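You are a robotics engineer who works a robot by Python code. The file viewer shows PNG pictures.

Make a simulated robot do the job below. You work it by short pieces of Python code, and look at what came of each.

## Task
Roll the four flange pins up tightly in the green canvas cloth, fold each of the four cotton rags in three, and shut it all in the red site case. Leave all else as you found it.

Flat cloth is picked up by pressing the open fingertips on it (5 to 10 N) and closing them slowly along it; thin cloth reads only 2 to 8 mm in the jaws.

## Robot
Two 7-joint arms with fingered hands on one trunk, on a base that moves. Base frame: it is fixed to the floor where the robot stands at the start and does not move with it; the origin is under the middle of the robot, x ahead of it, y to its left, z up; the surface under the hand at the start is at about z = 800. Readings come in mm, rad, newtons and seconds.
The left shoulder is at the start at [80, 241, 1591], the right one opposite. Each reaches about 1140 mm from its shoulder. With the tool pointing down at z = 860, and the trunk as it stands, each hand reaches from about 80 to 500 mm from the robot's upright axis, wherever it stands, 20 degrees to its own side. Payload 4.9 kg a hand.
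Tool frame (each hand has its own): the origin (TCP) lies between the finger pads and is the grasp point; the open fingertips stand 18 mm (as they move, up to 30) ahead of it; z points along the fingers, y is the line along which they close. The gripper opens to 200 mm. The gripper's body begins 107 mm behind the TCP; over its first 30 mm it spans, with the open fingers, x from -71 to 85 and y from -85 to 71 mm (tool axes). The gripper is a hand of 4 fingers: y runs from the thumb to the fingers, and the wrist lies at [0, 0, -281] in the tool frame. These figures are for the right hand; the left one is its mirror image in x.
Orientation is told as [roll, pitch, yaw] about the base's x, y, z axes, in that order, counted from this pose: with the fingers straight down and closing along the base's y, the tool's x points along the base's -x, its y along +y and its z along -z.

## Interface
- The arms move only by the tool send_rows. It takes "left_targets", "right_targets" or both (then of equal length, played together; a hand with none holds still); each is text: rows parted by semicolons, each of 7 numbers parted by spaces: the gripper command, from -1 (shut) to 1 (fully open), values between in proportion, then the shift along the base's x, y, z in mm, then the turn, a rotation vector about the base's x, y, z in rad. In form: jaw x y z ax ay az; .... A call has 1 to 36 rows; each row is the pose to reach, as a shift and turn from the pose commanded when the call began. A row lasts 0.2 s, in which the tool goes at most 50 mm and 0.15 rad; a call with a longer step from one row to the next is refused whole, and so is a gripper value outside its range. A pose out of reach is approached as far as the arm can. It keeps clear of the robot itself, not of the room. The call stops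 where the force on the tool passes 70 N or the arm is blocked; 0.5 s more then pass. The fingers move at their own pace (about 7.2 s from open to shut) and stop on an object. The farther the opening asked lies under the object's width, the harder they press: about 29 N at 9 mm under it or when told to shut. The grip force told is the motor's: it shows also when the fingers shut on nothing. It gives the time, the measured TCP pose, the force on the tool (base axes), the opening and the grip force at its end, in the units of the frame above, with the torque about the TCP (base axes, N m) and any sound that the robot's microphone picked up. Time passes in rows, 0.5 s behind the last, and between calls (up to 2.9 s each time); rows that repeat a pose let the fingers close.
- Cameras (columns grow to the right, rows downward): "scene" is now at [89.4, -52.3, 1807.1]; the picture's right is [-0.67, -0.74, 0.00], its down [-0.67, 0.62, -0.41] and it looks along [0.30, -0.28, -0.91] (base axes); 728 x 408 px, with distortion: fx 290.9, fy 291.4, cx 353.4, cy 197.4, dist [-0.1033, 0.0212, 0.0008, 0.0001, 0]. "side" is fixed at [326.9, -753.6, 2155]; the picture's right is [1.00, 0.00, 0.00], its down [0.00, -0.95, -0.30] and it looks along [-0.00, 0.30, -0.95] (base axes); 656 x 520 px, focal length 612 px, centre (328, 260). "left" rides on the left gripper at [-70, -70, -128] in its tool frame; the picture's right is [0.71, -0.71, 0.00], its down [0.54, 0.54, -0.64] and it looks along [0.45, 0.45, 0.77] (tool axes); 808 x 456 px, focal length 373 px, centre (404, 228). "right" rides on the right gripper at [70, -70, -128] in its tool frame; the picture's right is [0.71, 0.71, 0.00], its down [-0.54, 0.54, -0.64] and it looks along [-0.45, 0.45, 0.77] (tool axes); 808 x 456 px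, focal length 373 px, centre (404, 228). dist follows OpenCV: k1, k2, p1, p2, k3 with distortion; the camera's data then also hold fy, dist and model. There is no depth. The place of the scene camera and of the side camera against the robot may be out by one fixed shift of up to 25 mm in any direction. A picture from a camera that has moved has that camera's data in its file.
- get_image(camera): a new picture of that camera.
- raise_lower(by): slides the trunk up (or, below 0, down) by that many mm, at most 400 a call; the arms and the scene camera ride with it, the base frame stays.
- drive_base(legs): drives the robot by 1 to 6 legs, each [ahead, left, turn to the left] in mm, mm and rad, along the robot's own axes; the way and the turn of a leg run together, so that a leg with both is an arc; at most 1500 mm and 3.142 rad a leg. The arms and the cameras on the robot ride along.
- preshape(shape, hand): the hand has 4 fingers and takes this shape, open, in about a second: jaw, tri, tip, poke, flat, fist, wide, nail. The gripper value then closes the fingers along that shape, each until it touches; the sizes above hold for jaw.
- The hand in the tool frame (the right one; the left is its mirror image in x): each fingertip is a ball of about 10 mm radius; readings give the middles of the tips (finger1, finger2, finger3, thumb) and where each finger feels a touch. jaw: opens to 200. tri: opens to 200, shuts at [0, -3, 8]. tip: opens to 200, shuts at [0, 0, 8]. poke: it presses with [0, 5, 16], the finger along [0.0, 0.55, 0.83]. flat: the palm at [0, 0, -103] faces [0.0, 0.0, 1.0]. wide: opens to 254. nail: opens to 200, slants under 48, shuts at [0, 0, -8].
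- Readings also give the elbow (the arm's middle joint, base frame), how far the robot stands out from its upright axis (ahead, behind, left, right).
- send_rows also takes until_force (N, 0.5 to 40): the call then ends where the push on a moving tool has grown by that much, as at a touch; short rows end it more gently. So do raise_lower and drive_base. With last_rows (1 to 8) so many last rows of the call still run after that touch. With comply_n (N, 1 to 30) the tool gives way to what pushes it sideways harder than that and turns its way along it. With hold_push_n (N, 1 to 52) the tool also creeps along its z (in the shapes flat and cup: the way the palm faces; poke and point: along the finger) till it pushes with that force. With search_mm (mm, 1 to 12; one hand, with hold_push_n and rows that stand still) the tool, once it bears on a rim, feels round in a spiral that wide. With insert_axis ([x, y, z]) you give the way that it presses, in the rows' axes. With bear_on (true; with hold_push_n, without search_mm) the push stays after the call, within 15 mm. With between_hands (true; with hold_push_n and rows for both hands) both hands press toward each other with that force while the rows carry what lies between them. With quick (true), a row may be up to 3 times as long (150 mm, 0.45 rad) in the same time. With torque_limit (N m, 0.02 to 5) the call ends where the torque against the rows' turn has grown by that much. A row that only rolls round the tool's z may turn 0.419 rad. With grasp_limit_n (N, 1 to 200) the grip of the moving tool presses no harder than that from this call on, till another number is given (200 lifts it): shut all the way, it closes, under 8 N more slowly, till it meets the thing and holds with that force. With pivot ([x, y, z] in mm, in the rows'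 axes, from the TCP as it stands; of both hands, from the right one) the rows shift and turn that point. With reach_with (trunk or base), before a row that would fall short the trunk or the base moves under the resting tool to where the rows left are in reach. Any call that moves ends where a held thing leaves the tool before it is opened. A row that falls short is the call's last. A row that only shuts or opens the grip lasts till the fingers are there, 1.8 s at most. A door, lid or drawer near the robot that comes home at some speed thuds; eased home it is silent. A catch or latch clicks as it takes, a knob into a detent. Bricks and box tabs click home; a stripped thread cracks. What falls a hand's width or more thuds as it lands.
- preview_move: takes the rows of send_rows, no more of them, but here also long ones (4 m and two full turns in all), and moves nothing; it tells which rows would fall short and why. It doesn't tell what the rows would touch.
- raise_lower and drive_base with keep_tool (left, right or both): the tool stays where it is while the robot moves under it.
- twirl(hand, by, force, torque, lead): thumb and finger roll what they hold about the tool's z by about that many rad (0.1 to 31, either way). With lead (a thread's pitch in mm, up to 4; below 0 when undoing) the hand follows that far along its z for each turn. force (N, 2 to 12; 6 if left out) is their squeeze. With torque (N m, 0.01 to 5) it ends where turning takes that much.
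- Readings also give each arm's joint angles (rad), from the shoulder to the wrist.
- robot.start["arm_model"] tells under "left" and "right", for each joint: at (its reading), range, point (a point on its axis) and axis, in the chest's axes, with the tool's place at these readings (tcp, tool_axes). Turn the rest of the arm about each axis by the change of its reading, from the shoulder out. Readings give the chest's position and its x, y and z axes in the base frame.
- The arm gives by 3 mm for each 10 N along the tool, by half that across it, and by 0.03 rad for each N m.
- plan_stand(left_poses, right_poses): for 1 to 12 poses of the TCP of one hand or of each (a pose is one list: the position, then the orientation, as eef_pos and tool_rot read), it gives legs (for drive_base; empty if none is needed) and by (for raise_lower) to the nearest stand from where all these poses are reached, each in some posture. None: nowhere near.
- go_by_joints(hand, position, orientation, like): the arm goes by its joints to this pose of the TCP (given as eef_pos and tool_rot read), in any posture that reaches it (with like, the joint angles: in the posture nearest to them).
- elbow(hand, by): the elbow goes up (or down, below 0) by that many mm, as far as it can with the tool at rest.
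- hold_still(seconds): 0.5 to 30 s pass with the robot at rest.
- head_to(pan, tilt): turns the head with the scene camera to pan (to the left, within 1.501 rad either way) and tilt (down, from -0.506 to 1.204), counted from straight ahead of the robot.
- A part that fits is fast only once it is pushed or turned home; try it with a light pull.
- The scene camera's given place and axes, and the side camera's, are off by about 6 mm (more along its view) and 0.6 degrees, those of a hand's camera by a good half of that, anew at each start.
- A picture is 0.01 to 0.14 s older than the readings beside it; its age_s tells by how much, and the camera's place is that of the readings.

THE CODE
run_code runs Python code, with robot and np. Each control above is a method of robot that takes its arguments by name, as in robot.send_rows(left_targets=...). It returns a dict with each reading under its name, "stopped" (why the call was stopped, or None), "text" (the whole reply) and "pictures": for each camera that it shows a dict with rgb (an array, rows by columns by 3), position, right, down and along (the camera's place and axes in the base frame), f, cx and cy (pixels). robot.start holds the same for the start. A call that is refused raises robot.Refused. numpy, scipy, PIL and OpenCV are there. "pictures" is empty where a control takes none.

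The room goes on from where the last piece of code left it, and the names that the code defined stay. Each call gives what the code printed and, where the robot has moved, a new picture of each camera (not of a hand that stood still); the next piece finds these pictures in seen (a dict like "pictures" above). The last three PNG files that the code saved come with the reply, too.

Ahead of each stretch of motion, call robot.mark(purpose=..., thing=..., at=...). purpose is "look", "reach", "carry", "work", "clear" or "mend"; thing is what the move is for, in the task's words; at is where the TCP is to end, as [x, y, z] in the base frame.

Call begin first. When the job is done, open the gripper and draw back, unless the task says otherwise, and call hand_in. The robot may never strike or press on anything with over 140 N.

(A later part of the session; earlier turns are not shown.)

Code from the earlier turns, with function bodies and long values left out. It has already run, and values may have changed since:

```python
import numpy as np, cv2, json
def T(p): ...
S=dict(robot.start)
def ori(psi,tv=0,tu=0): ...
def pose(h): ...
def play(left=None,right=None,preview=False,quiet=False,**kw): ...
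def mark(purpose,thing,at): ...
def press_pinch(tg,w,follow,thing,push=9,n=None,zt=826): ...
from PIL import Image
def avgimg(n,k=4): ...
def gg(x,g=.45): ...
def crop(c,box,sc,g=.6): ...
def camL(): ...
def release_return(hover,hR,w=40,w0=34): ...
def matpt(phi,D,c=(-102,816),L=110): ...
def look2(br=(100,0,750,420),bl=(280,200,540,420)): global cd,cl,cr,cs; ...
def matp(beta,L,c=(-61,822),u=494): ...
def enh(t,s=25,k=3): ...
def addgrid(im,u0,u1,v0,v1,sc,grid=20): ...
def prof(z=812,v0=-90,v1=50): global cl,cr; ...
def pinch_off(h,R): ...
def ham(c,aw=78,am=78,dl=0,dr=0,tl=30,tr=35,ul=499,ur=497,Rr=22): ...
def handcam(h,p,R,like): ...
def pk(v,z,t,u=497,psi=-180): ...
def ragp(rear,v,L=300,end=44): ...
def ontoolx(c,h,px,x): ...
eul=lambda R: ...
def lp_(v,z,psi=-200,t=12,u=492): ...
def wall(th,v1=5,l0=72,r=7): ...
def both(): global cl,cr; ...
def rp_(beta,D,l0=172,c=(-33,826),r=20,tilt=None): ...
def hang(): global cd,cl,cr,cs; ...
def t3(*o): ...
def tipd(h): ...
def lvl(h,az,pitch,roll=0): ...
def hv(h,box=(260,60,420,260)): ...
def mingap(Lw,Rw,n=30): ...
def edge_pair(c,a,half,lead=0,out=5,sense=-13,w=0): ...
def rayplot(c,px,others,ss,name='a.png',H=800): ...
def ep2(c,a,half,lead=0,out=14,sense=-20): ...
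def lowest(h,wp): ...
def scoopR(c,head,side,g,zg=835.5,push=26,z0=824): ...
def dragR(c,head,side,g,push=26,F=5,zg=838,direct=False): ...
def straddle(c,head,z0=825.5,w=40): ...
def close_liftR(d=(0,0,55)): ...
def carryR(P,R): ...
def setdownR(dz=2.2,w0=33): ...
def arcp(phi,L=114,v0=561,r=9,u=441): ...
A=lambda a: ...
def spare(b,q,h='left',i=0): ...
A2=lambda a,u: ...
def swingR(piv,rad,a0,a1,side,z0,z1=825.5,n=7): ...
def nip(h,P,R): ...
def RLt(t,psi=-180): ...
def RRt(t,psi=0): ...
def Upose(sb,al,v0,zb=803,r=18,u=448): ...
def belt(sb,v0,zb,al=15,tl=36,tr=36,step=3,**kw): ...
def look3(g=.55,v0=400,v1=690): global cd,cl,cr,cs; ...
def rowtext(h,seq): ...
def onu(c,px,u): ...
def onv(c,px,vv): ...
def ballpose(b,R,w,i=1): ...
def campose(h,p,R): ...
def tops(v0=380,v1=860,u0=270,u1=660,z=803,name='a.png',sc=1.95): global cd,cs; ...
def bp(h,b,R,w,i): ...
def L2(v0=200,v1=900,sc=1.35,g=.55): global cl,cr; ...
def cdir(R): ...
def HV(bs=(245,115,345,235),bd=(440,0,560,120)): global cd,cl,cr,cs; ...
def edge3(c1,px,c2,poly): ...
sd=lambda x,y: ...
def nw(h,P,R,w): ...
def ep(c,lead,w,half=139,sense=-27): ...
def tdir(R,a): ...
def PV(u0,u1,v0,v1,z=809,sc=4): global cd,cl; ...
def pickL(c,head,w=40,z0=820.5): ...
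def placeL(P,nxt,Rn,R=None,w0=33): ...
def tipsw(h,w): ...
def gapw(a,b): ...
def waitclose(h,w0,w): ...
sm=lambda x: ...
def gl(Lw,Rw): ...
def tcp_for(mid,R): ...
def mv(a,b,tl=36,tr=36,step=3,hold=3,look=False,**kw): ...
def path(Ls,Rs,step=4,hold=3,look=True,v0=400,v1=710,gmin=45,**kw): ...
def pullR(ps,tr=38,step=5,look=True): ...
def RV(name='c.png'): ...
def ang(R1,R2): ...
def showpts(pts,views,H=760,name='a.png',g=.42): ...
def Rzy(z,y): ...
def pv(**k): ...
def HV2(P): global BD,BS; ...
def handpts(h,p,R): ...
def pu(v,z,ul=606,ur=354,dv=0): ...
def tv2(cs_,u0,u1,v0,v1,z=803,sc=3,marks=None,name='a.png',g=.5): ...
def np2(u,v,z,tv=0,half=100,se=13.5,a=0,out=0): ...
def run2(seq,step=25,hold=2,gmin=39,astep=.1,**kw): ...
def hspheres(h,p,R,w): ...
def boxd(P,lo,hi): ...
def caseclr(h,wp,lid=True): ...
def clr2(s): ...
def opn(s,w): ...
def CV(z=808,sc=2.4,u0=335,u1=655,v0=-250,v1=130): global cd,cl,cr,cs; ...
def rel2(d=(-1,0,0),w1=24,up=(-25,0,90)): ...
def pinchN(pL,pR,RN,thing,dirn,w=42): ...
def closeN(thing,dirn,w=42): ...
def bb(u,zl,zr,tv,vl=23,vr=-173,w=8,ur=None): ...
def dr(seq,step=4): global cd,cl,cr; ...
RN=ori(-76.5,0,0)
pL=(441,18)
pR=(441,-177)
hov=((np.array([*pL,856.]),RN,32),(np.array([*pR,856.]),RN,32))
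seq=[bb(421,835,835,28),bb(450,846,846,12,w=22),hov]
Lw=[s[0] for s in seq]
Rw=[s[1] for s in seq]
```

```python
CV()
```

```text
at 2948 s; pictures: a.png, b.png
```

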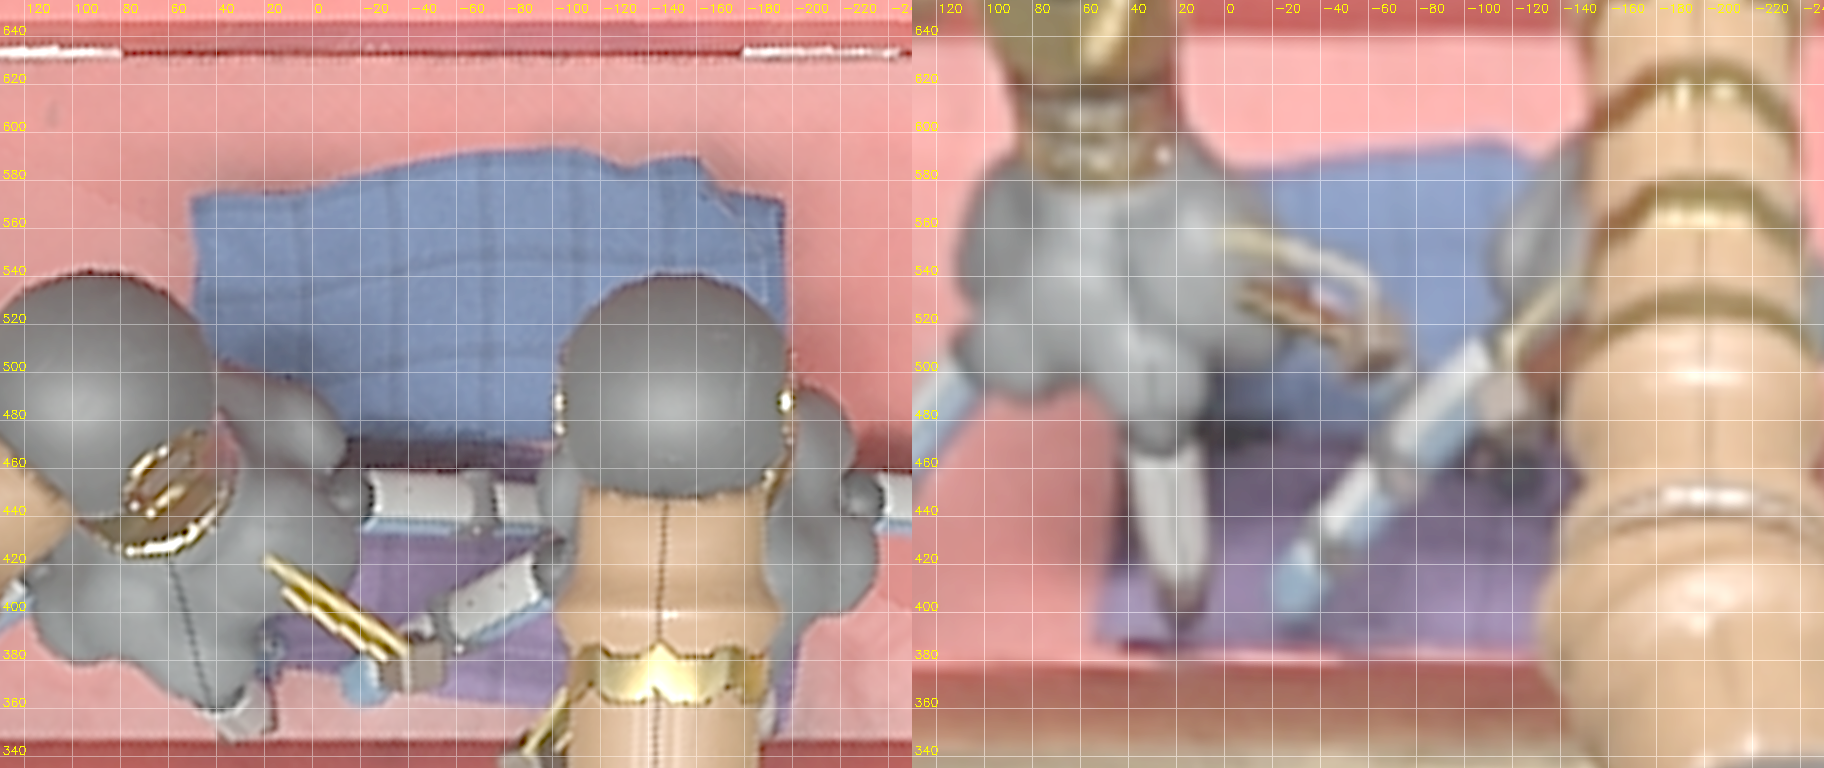

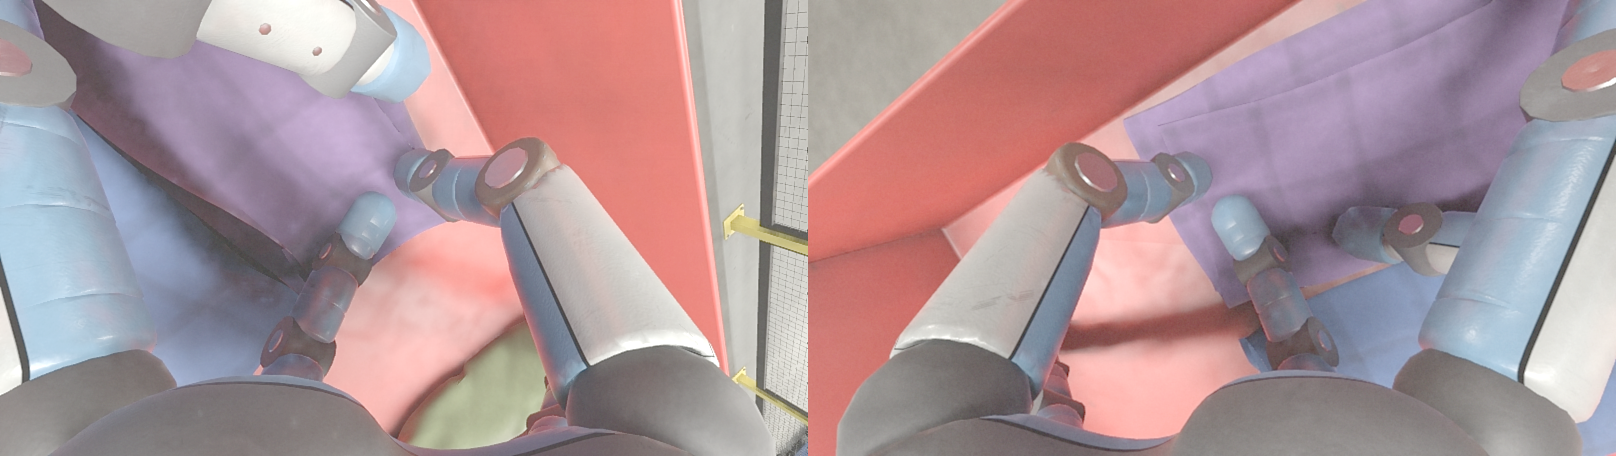

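```python
print(S['left_fingertips'],S['right_fingertips'])
RN=ori(-76.5,0,0);RNL=ori(-76.5,0,3)
hov=((np.array([443.,15,856]),RNL,30),(np.array([443.,-180,856]),RN,30))
low=((np.array([443.,15,824]),RNL,30),(np.array([443.,-180,824]),RN,30))
print(clr2(hov),clr2(low),gapw(*low) if 0 else '')
seq=[bb(421,835,835,28),bb(450,846,846,12,vl=21,vr=-174,w=22),hov]
print([clr2(s) for s in seq]);print(min(mingap([s[0] for s in seq],[s[1] for s in seq])),pv(left=[s[0] for s in seq],right=[s[1] for s in seq],sync=True))
```

```text
[[-146.9, 0.3, -13.0], [0.3, 13.3, 8.3], [145.9, -0.2, -12.8], [0.4, -13.7, 7.4]] [[146.0, 0.3, -12.8], [0.7, 14.3, 8.2], [-144.8, 0.7, -11.9], [0.1, -13.8, 7.9]]
{'front': 2, 'right': 11, 'roll': 18} {'roll': -10, 'floor': 1, 'front': 2} 
[{'front': 13, 'right': 15, 'roll': 18}, {'front': 7, 'right': 12, 'roll': 19}, {'front': 2, 'right': 11, 'roll': 18}]
(38, 195) OK
at 2948 s; pictures: scene, side
```

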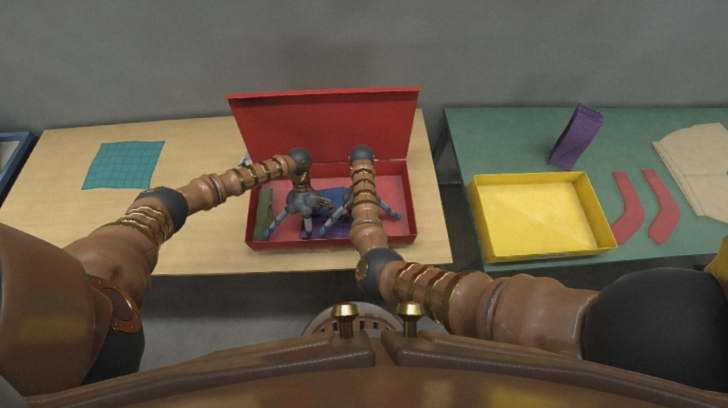

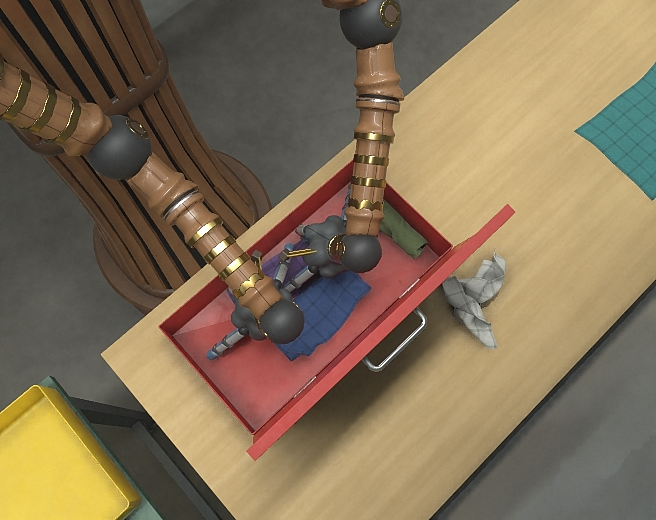

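```python
for psi in (-76.5,-72,-68,-64):
  for tuL in (0,3):
    low=((np.array([443.,13,824]),ori(psi,0,tuL),30),(np.array([443.,-182,824]),ori(psi,0,0),30))
    print(psi,tuL,clr2(low),min(mingap([low[0]],[low[1]])[-3:]),mingap([low[0]],[low[1]])[-1])
```

```text
-76.5 0 {'roll': -10, 'floor': 1, 'front': 2} (40, 194) (40, 194)
-76.5 3 {'roll': -10, 'floor': 1, 'front': 2} (38, 195) (38, 195)
-72 0 {'roll': -10, 'floor': 1, 'front': 4} (35, 194) (35, 194)
-72 3 {'roll': -9, 'floor': 1, 'front': 4} (34, 195) (34, 195)
-68 0 {'roll': -6, 'floor': 1, 'front': 6} (33, 194) (33, 194)
-68 3 {'roll': -5, 'floor': 1, 'front': 6} (32, 195) (32, 195)
-64 0 {'roll': -2, 'floor': 1, 'front': 8} (35, 194) (36, 194)
-64 3 {'roll': -1, 'floor': 0, 'front': 8} (34, 195) (34, 195)
at 2948 s; pictures: none, as the robot has not moved
```

```python
hov=((np.array([443.,12,856]),RN,30),(np.array([443.,-183,856]),RN,30))
seq=[bb(421,835,835,28),bb(450,846,846,12,vl=19,vr=-177,w=22),hov]
mark('mend','purple cotton rag',[443,12,856])
run2(seq,step=22,hold=0)
CV()
```

```text
gap (40, 194) FL [ 0.2  2.4 -1.2] FR [-0.8 -0.3 -0.2] tipd 49.9 50.6 None
at 2951 s; pictures: scene, right, left, side, a.png, b.png
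```

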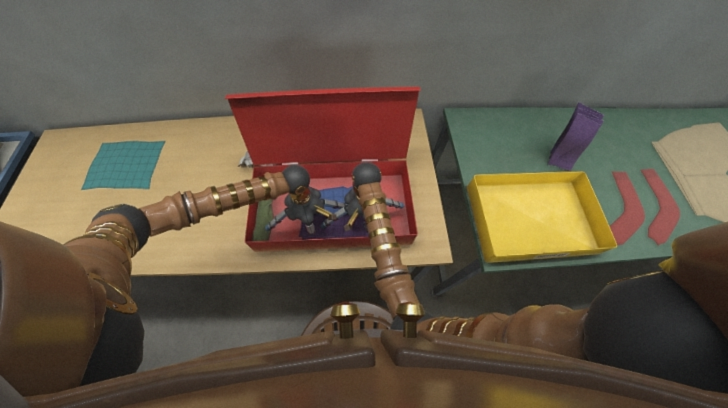

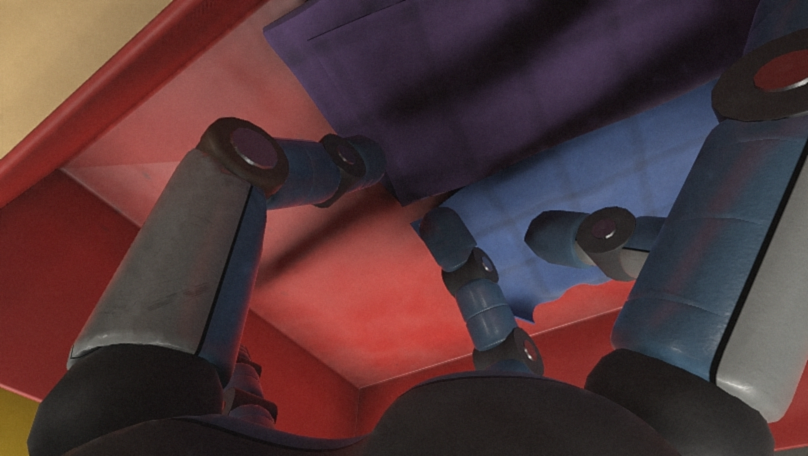

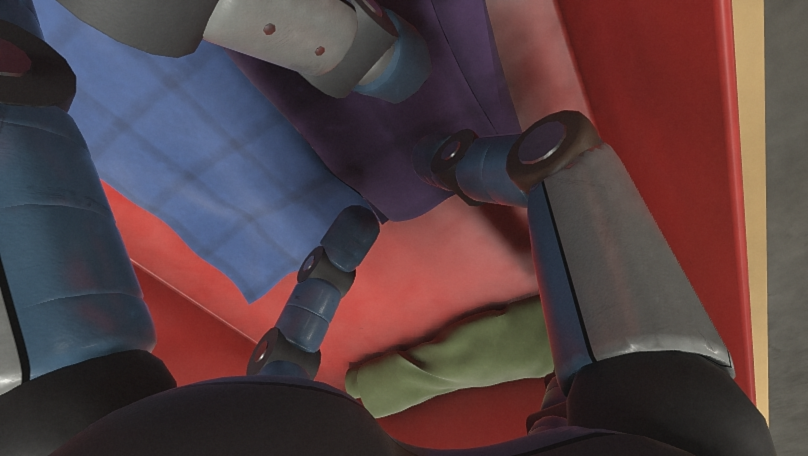

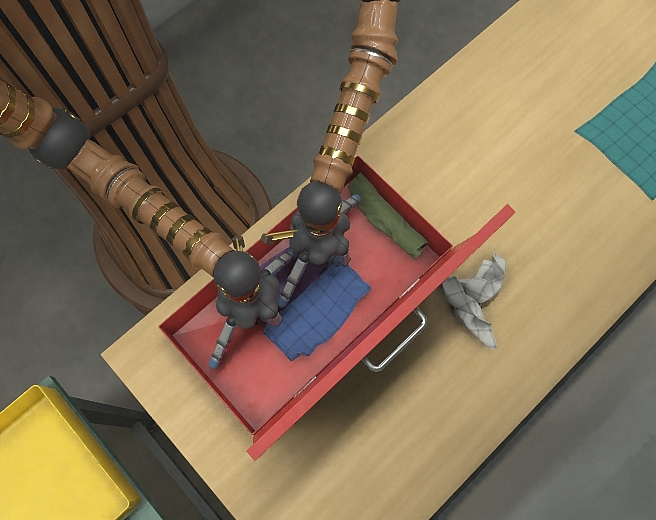

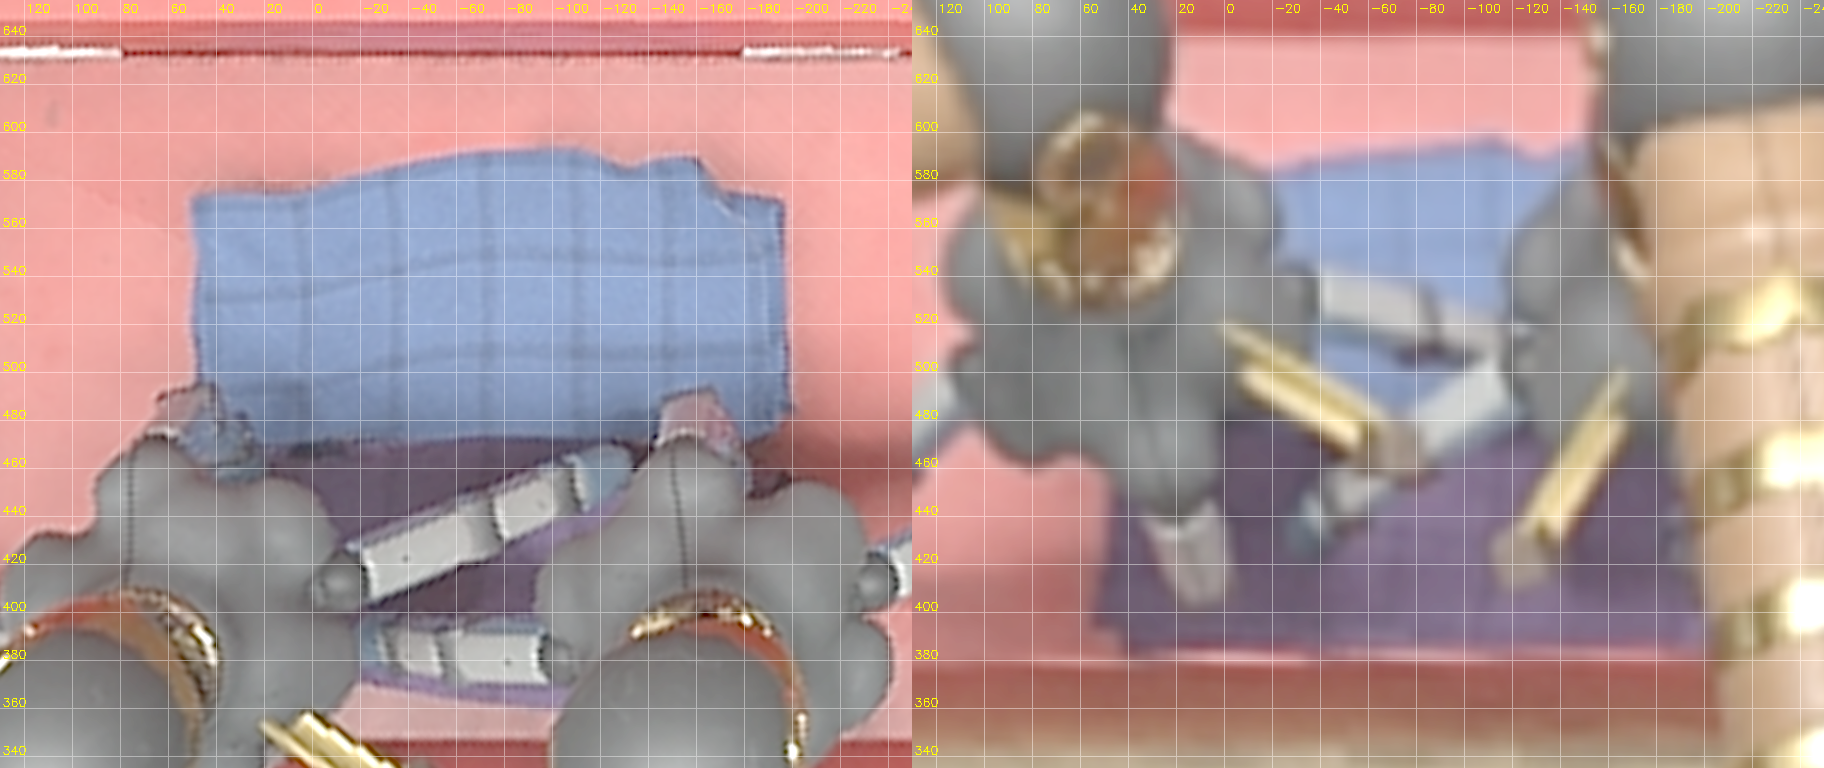

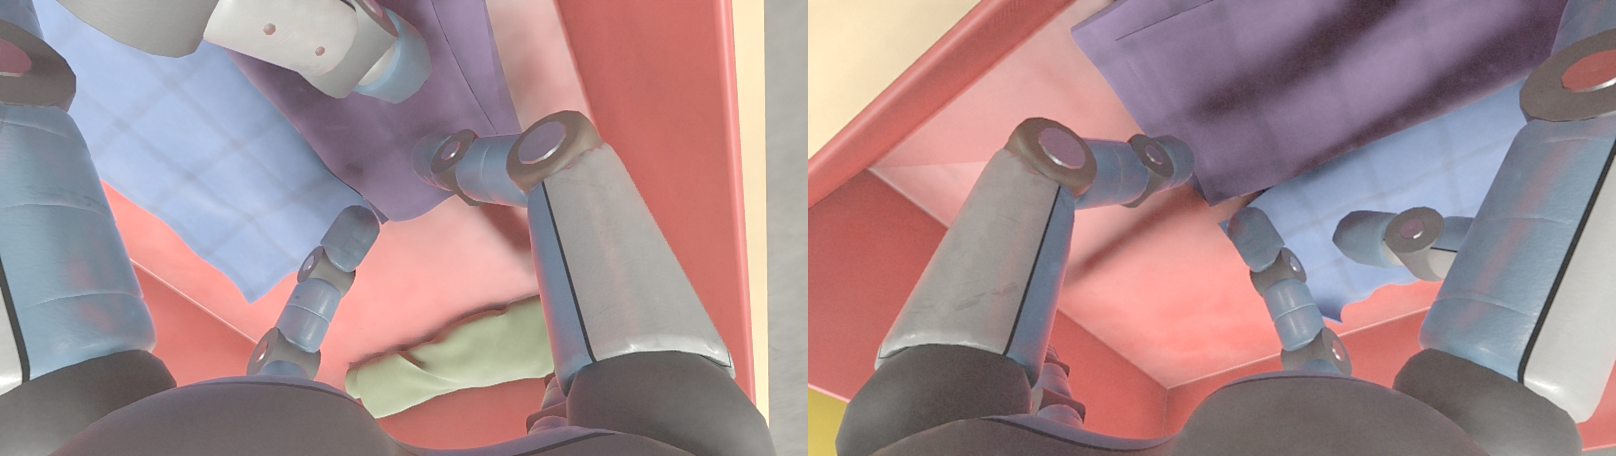

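```python
cl=camL();cr=avgimg('right',6)
tv2((cl,),340,520,-110,90,z=812,sc=4.5,g=.4,name='a.png')
tv2((cr,),340,520,-240,-20,z=812,sc=4.5,g=.4,name='b.png')
a=Image.open('a.png');b=Image.open('b.png');Image.fromarray(np.hstack([np.array(a),np.array(b)])).save('a.png')
Image.fromarray(np.hstack([crop(cl,(300,60,560,260),3.6,.35),crop(cr,(240,0,520,260),3.6*200/260,.35)[:720]])).save('b.png')
```

```text
at 2951 s; pictures: a.png, b.png
```

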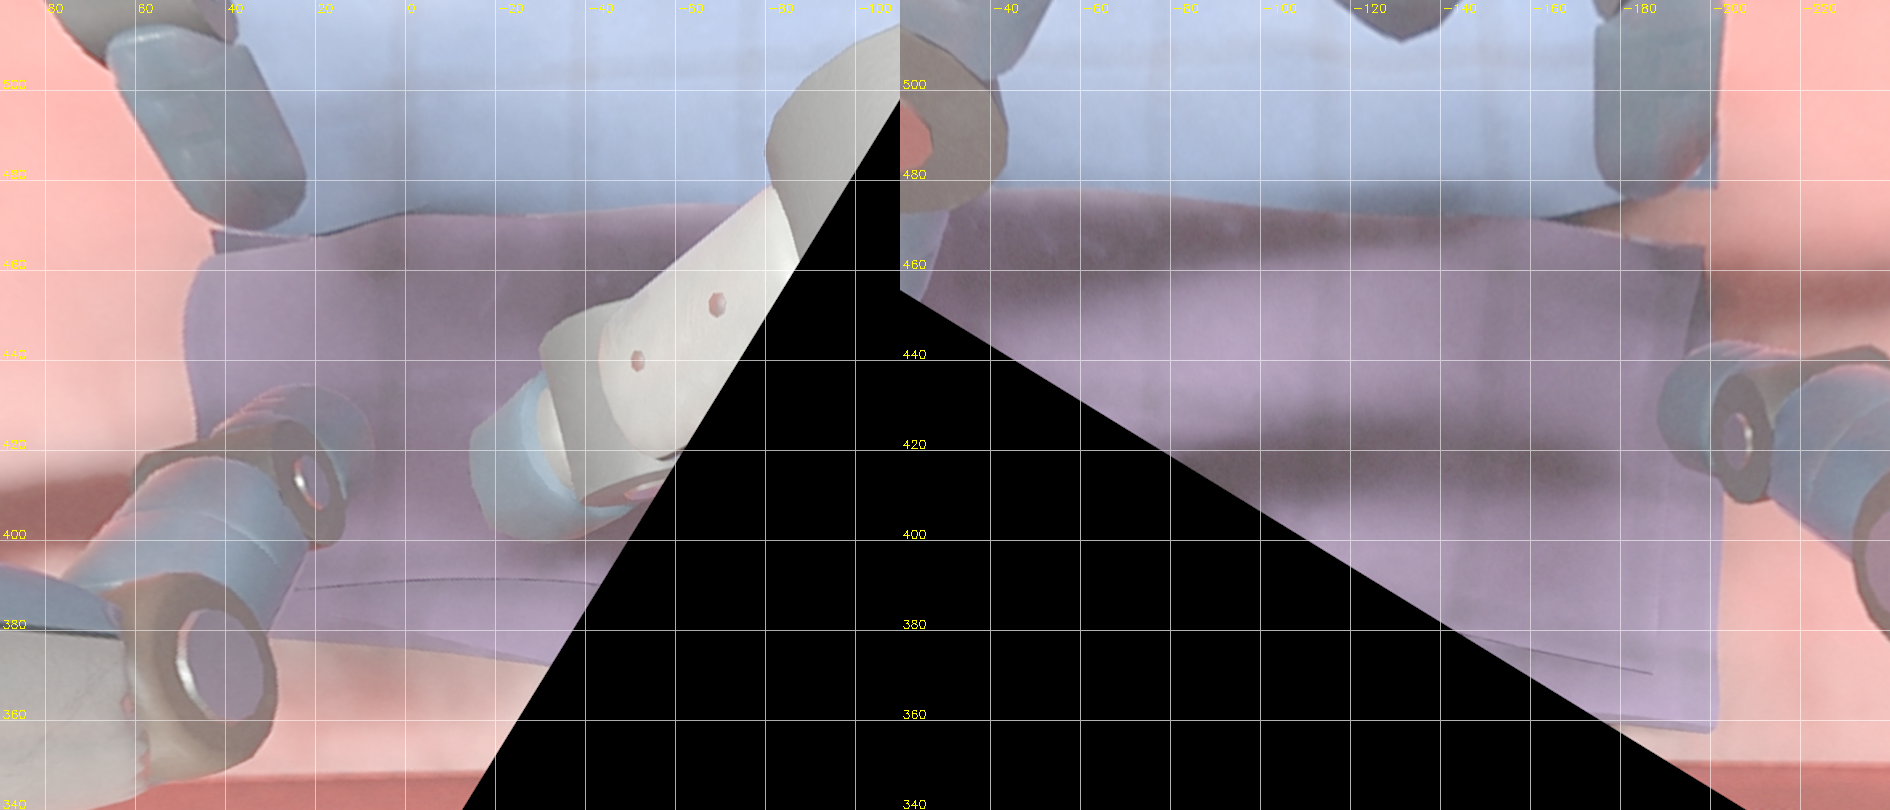

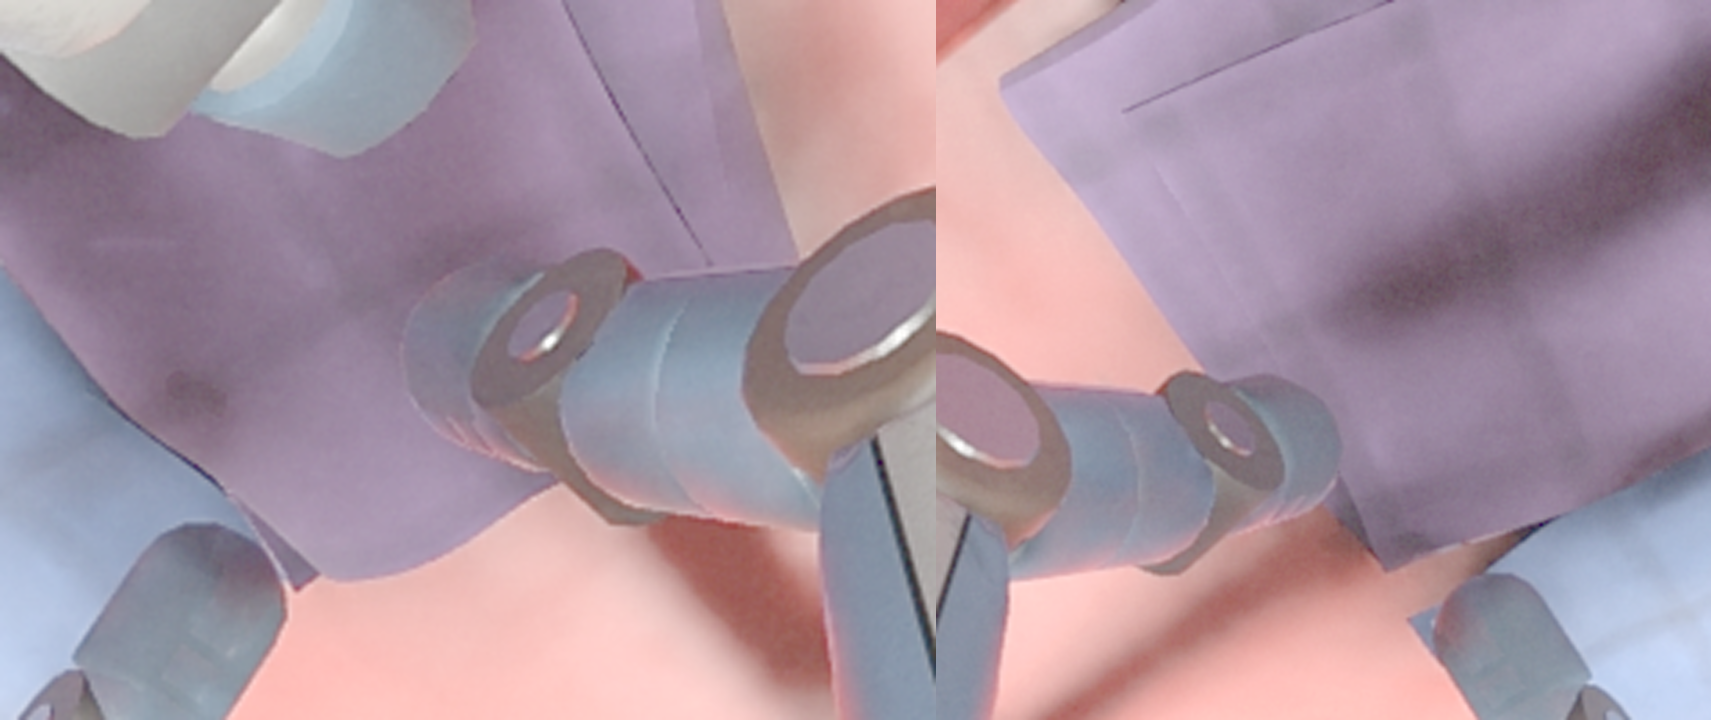

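```python
import types
_m=mark
def mark_mend(purpose,thing,at): _m('mend',thing,at)
mark=mark_mend
try:
    r=press_pinch({'left':((442.5,12),RN,(0.97,0.233)),'right':((443,-183),RN,(0.97,0.233))},30,14,'purple cotton rag',push=11,zt=832)
finally:
    mark=_m
print(tipd('left'),tipd('right'))
cl=camL();cr=avgimg('right',3)
Image.fromarray(np.hstack([gg(cl['rgb'],.45),gg(cr['rgb'],.45)])).save('b.png')
```

```text
{'left': (np.float64(824.6), np.float64(11.7)), 'right': (np.float64(824.4), np.float64(11.3))}
  > left_mean force: [-4.15, 4.51, 10.49]
  > right_mean force: [-1.07, 1.97, 8.79]
  > left joints allow a turn about the tool's z of: [4.712, -2.443]
  > right joints allow a turn about the tool's z of: [4.014, -2.967]
left T [454.2  14.1 821.5] psi,tv,tu [-76.6   0.7  -0. ] F [-5.4 -0.2  9.5] w 25.8 g 6.7 q [0.93, 0.83, -2.09, 1.57, 0.77, -1.2, 1.28]
right T [ 456.6 -179.2  824. ] psi,tv,tu [-76.5   0.   -0. ] F [-1.5  1.2  9.2] w 9.4 g 7.3 q [-1.53, 0.3, 1.39, 1.44, -0.3, -1.5, -0.11]
t 2955.7 stand [ -71.9 -136.5   -2.6 1600.9]
left [[-123.1, -0.6, 3.9], [0.2, 14.6, 3.2], [114.8, -0.1, 6.0], [0.1, -15.4, 4.3]]
right [[128.5, -0.2, -1.5], [0.7, 0.1, 6.5], [-123.8, -0.4, 2.5], [0.1, -20.5, 6.4]]
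30.0 20.6
at 2959 s; pictures: scene, right, left, side, b.png
```

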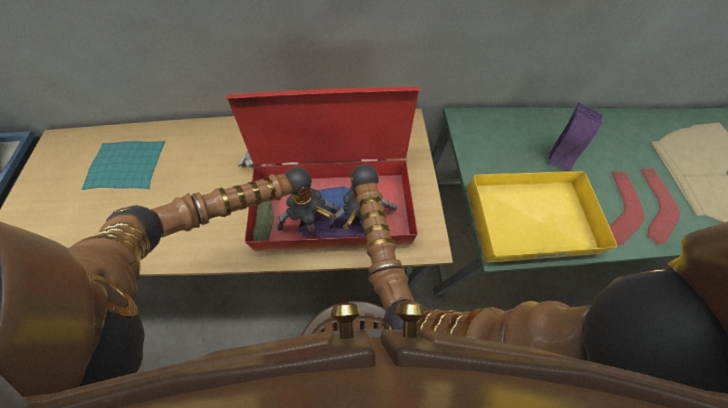

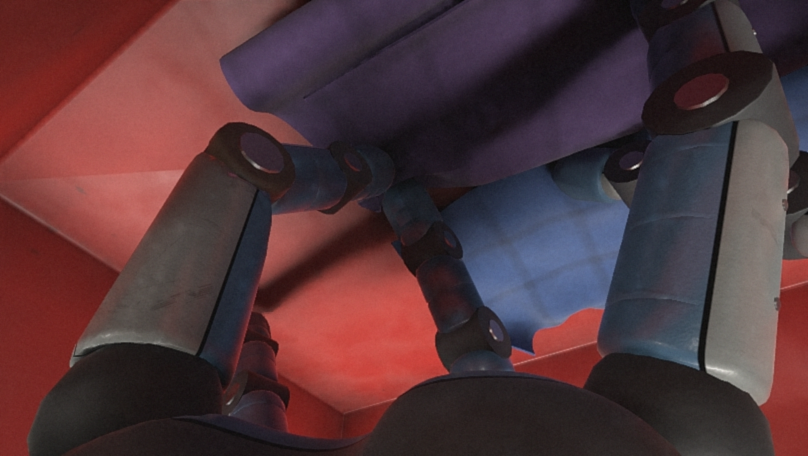

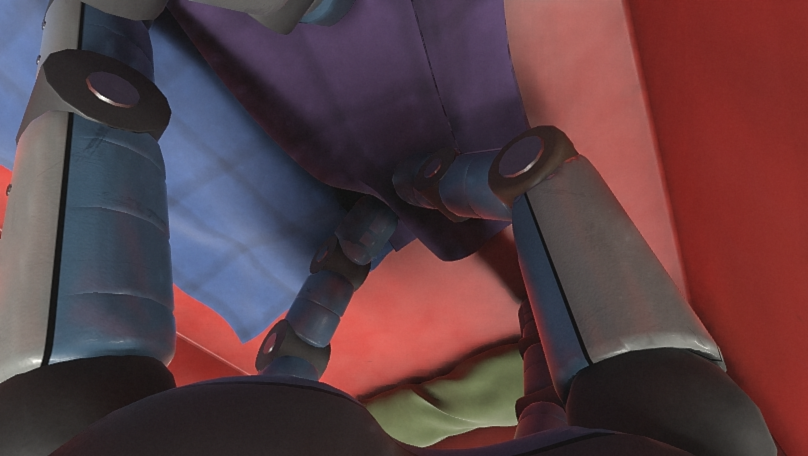

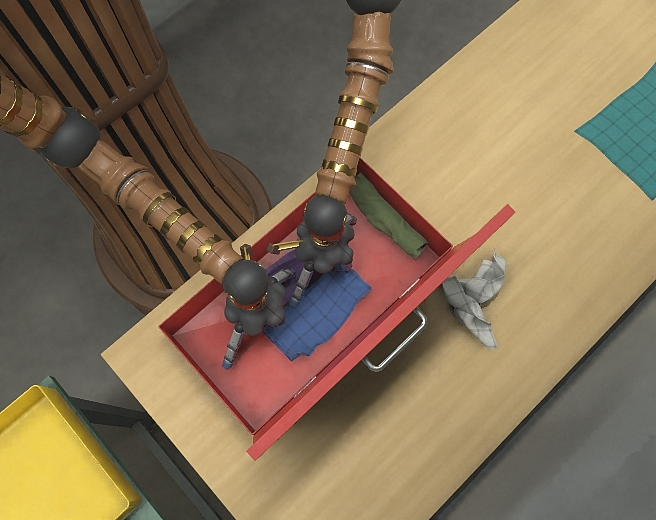

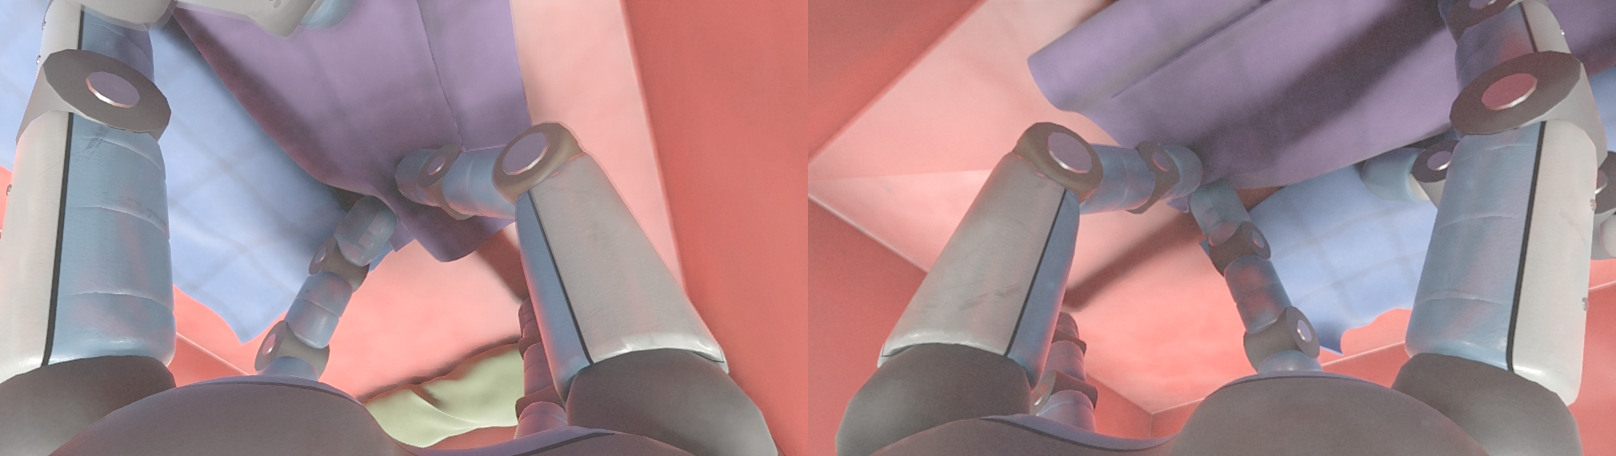

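```python
mark('mend','purple cotton rag',[455,15,886])
a={}
for h in ('left','right'):
    p,R=pose(h);p=T(p);a[h]=[(p+[0,0,z],RN,0) for z in (0,1,4,10,20,33,48,62)]
r=play(**a,grasp_limit_n=20,quiet=True)
print(tipd('left'),tipd('right'),T(S['left_force']),T(S['right_force']))
CV()
```

```text
20.3 19.2 [-0.5  1.  -1.6] [-0.9  0.3 -1.3]
at 2963 s; pictures: scene, right, left, side, a.png, b.png
```

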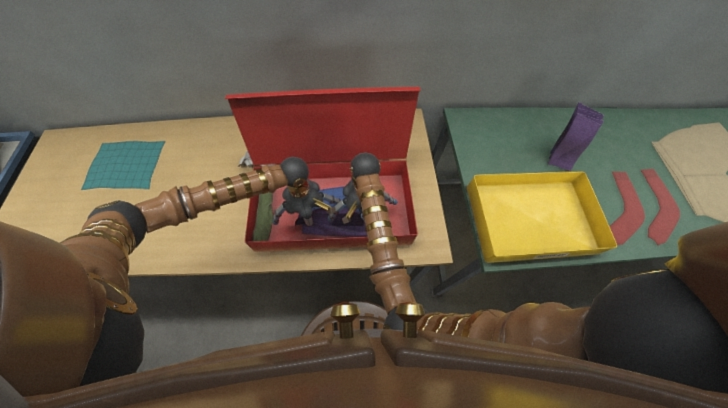

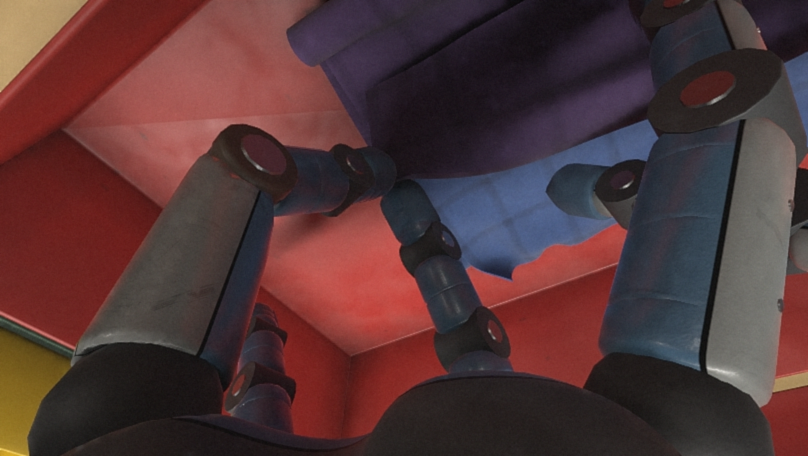

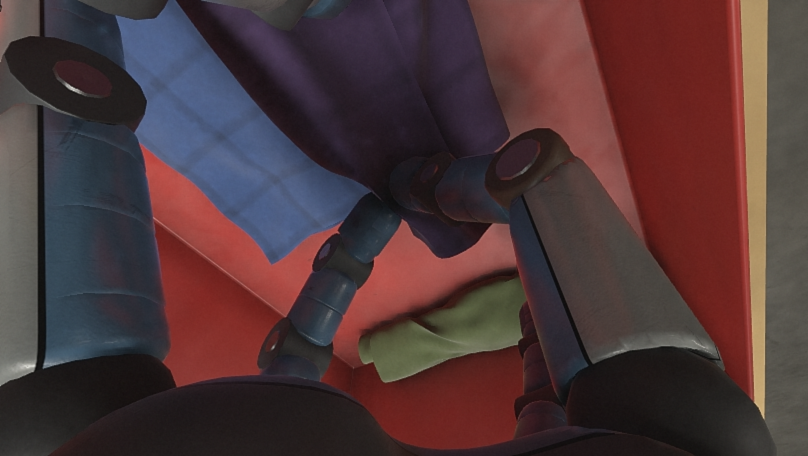

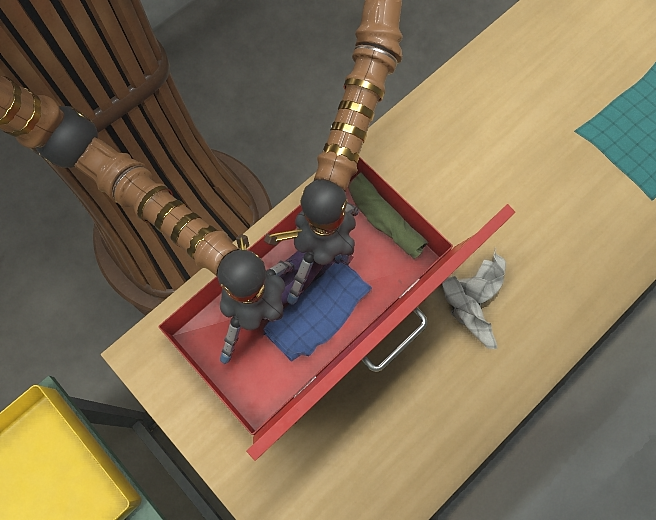

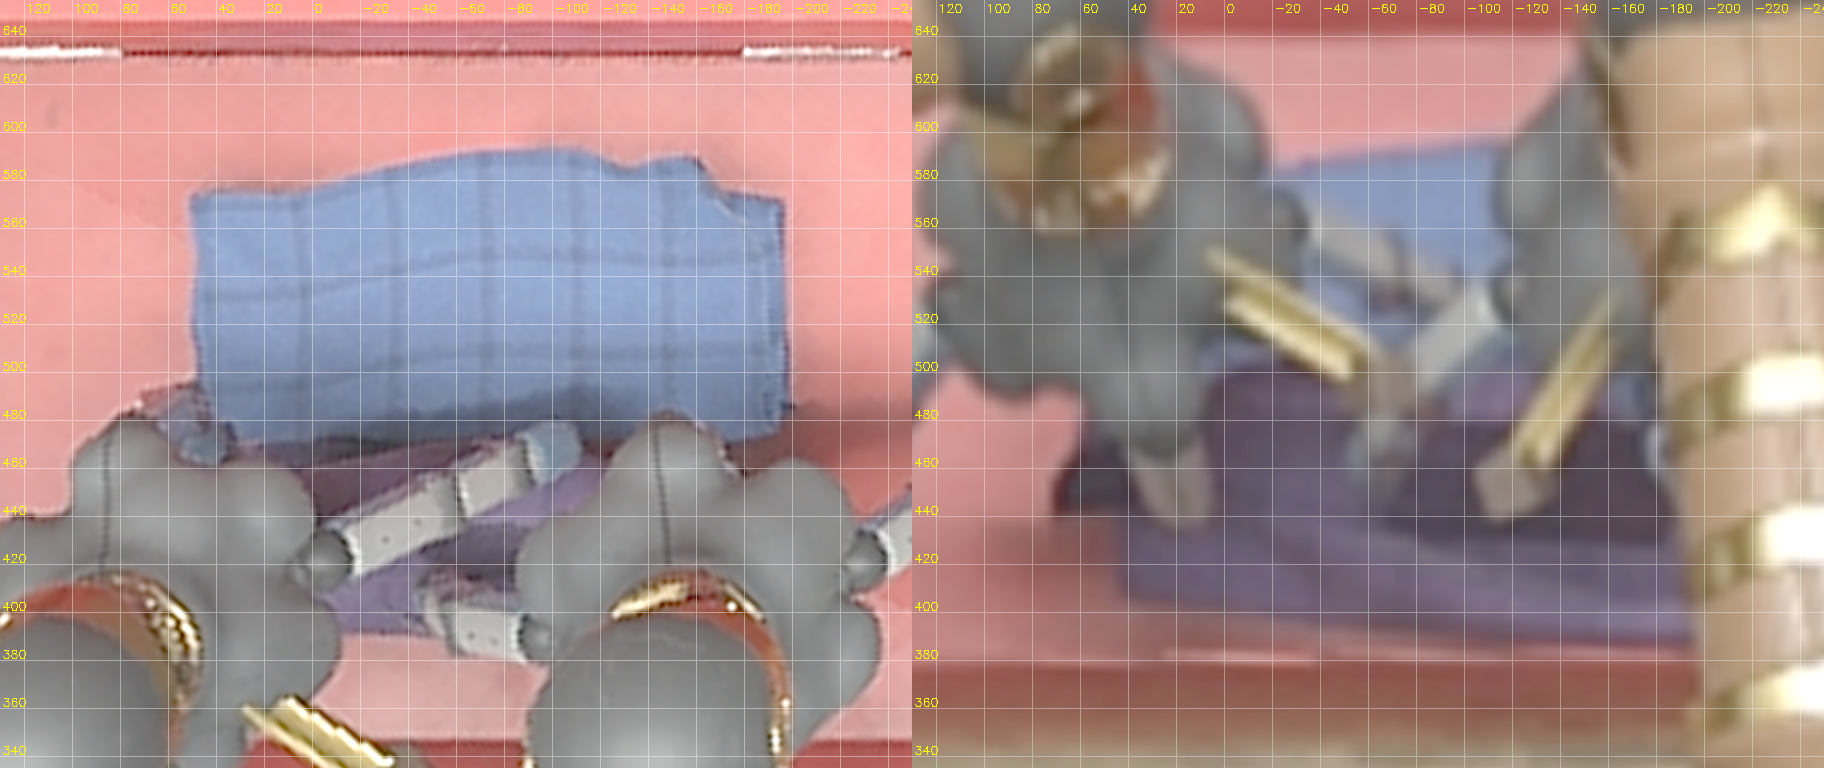

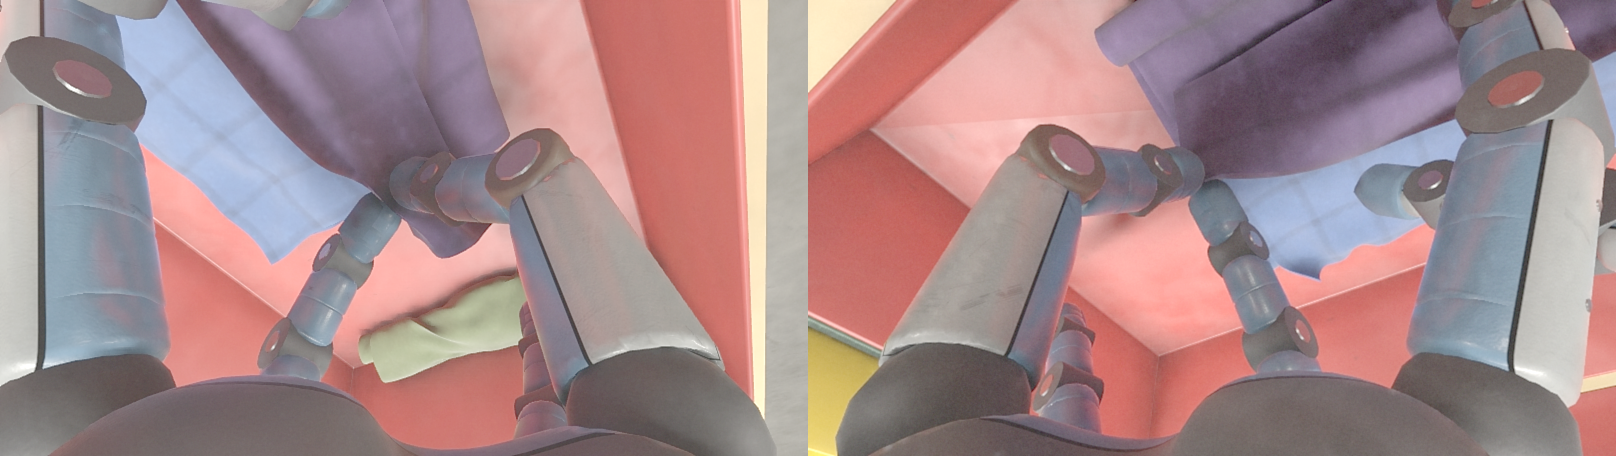

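```python
def nippos(h):
    p,R=pose(h);return T(p)+pinch_off(h,R)
print(nippos('left'),nippos('right'))
c=(nippos('left')+nippos('right'))/2
seq=[np2(455,c[1],950,-2,half=98),np2(462,c[1],1040,-8,half=99),np2(470,c[1],1160,-15,half=100)]
print([clr2(s) for s in seq])
mark('mend','purple cotton rag',[470,c[1]+100,1160])
run2(seq,step=35,hold=0)
cs=avgimg('scene',5);cd=avgimg('side',5);cl=camL();cr=avgimg('right',3)
Image.fromarray(np.hstack([gg(cl['rgb'],.45),gg(cr['rgb'],.45)])).save('b.png')
Image.fromarray(np.hstack([crop(cs,(260,110,400,250),5.5,.5),crop(cd,(190,170,390,370),3.85,.5)])).save('a.png')
```

```text
[455.3  15.4 876.1] [ 447.8 -182.3  875.8]
[{'right': 56, 'front': 77, 'left': 82}, {'lid': 130, 'right': 135, 'left': 140}, {'skirt': 134, 'lid': 153, 'left': 245}]
gap (40, 196) FL [ 0.2  0.1 -2.2] FR [-0.6  0.3 -0.4] tipd 20.2 19.2 None
at 2966 s; pictures: scene, right, left, side, b.png, a.png
```

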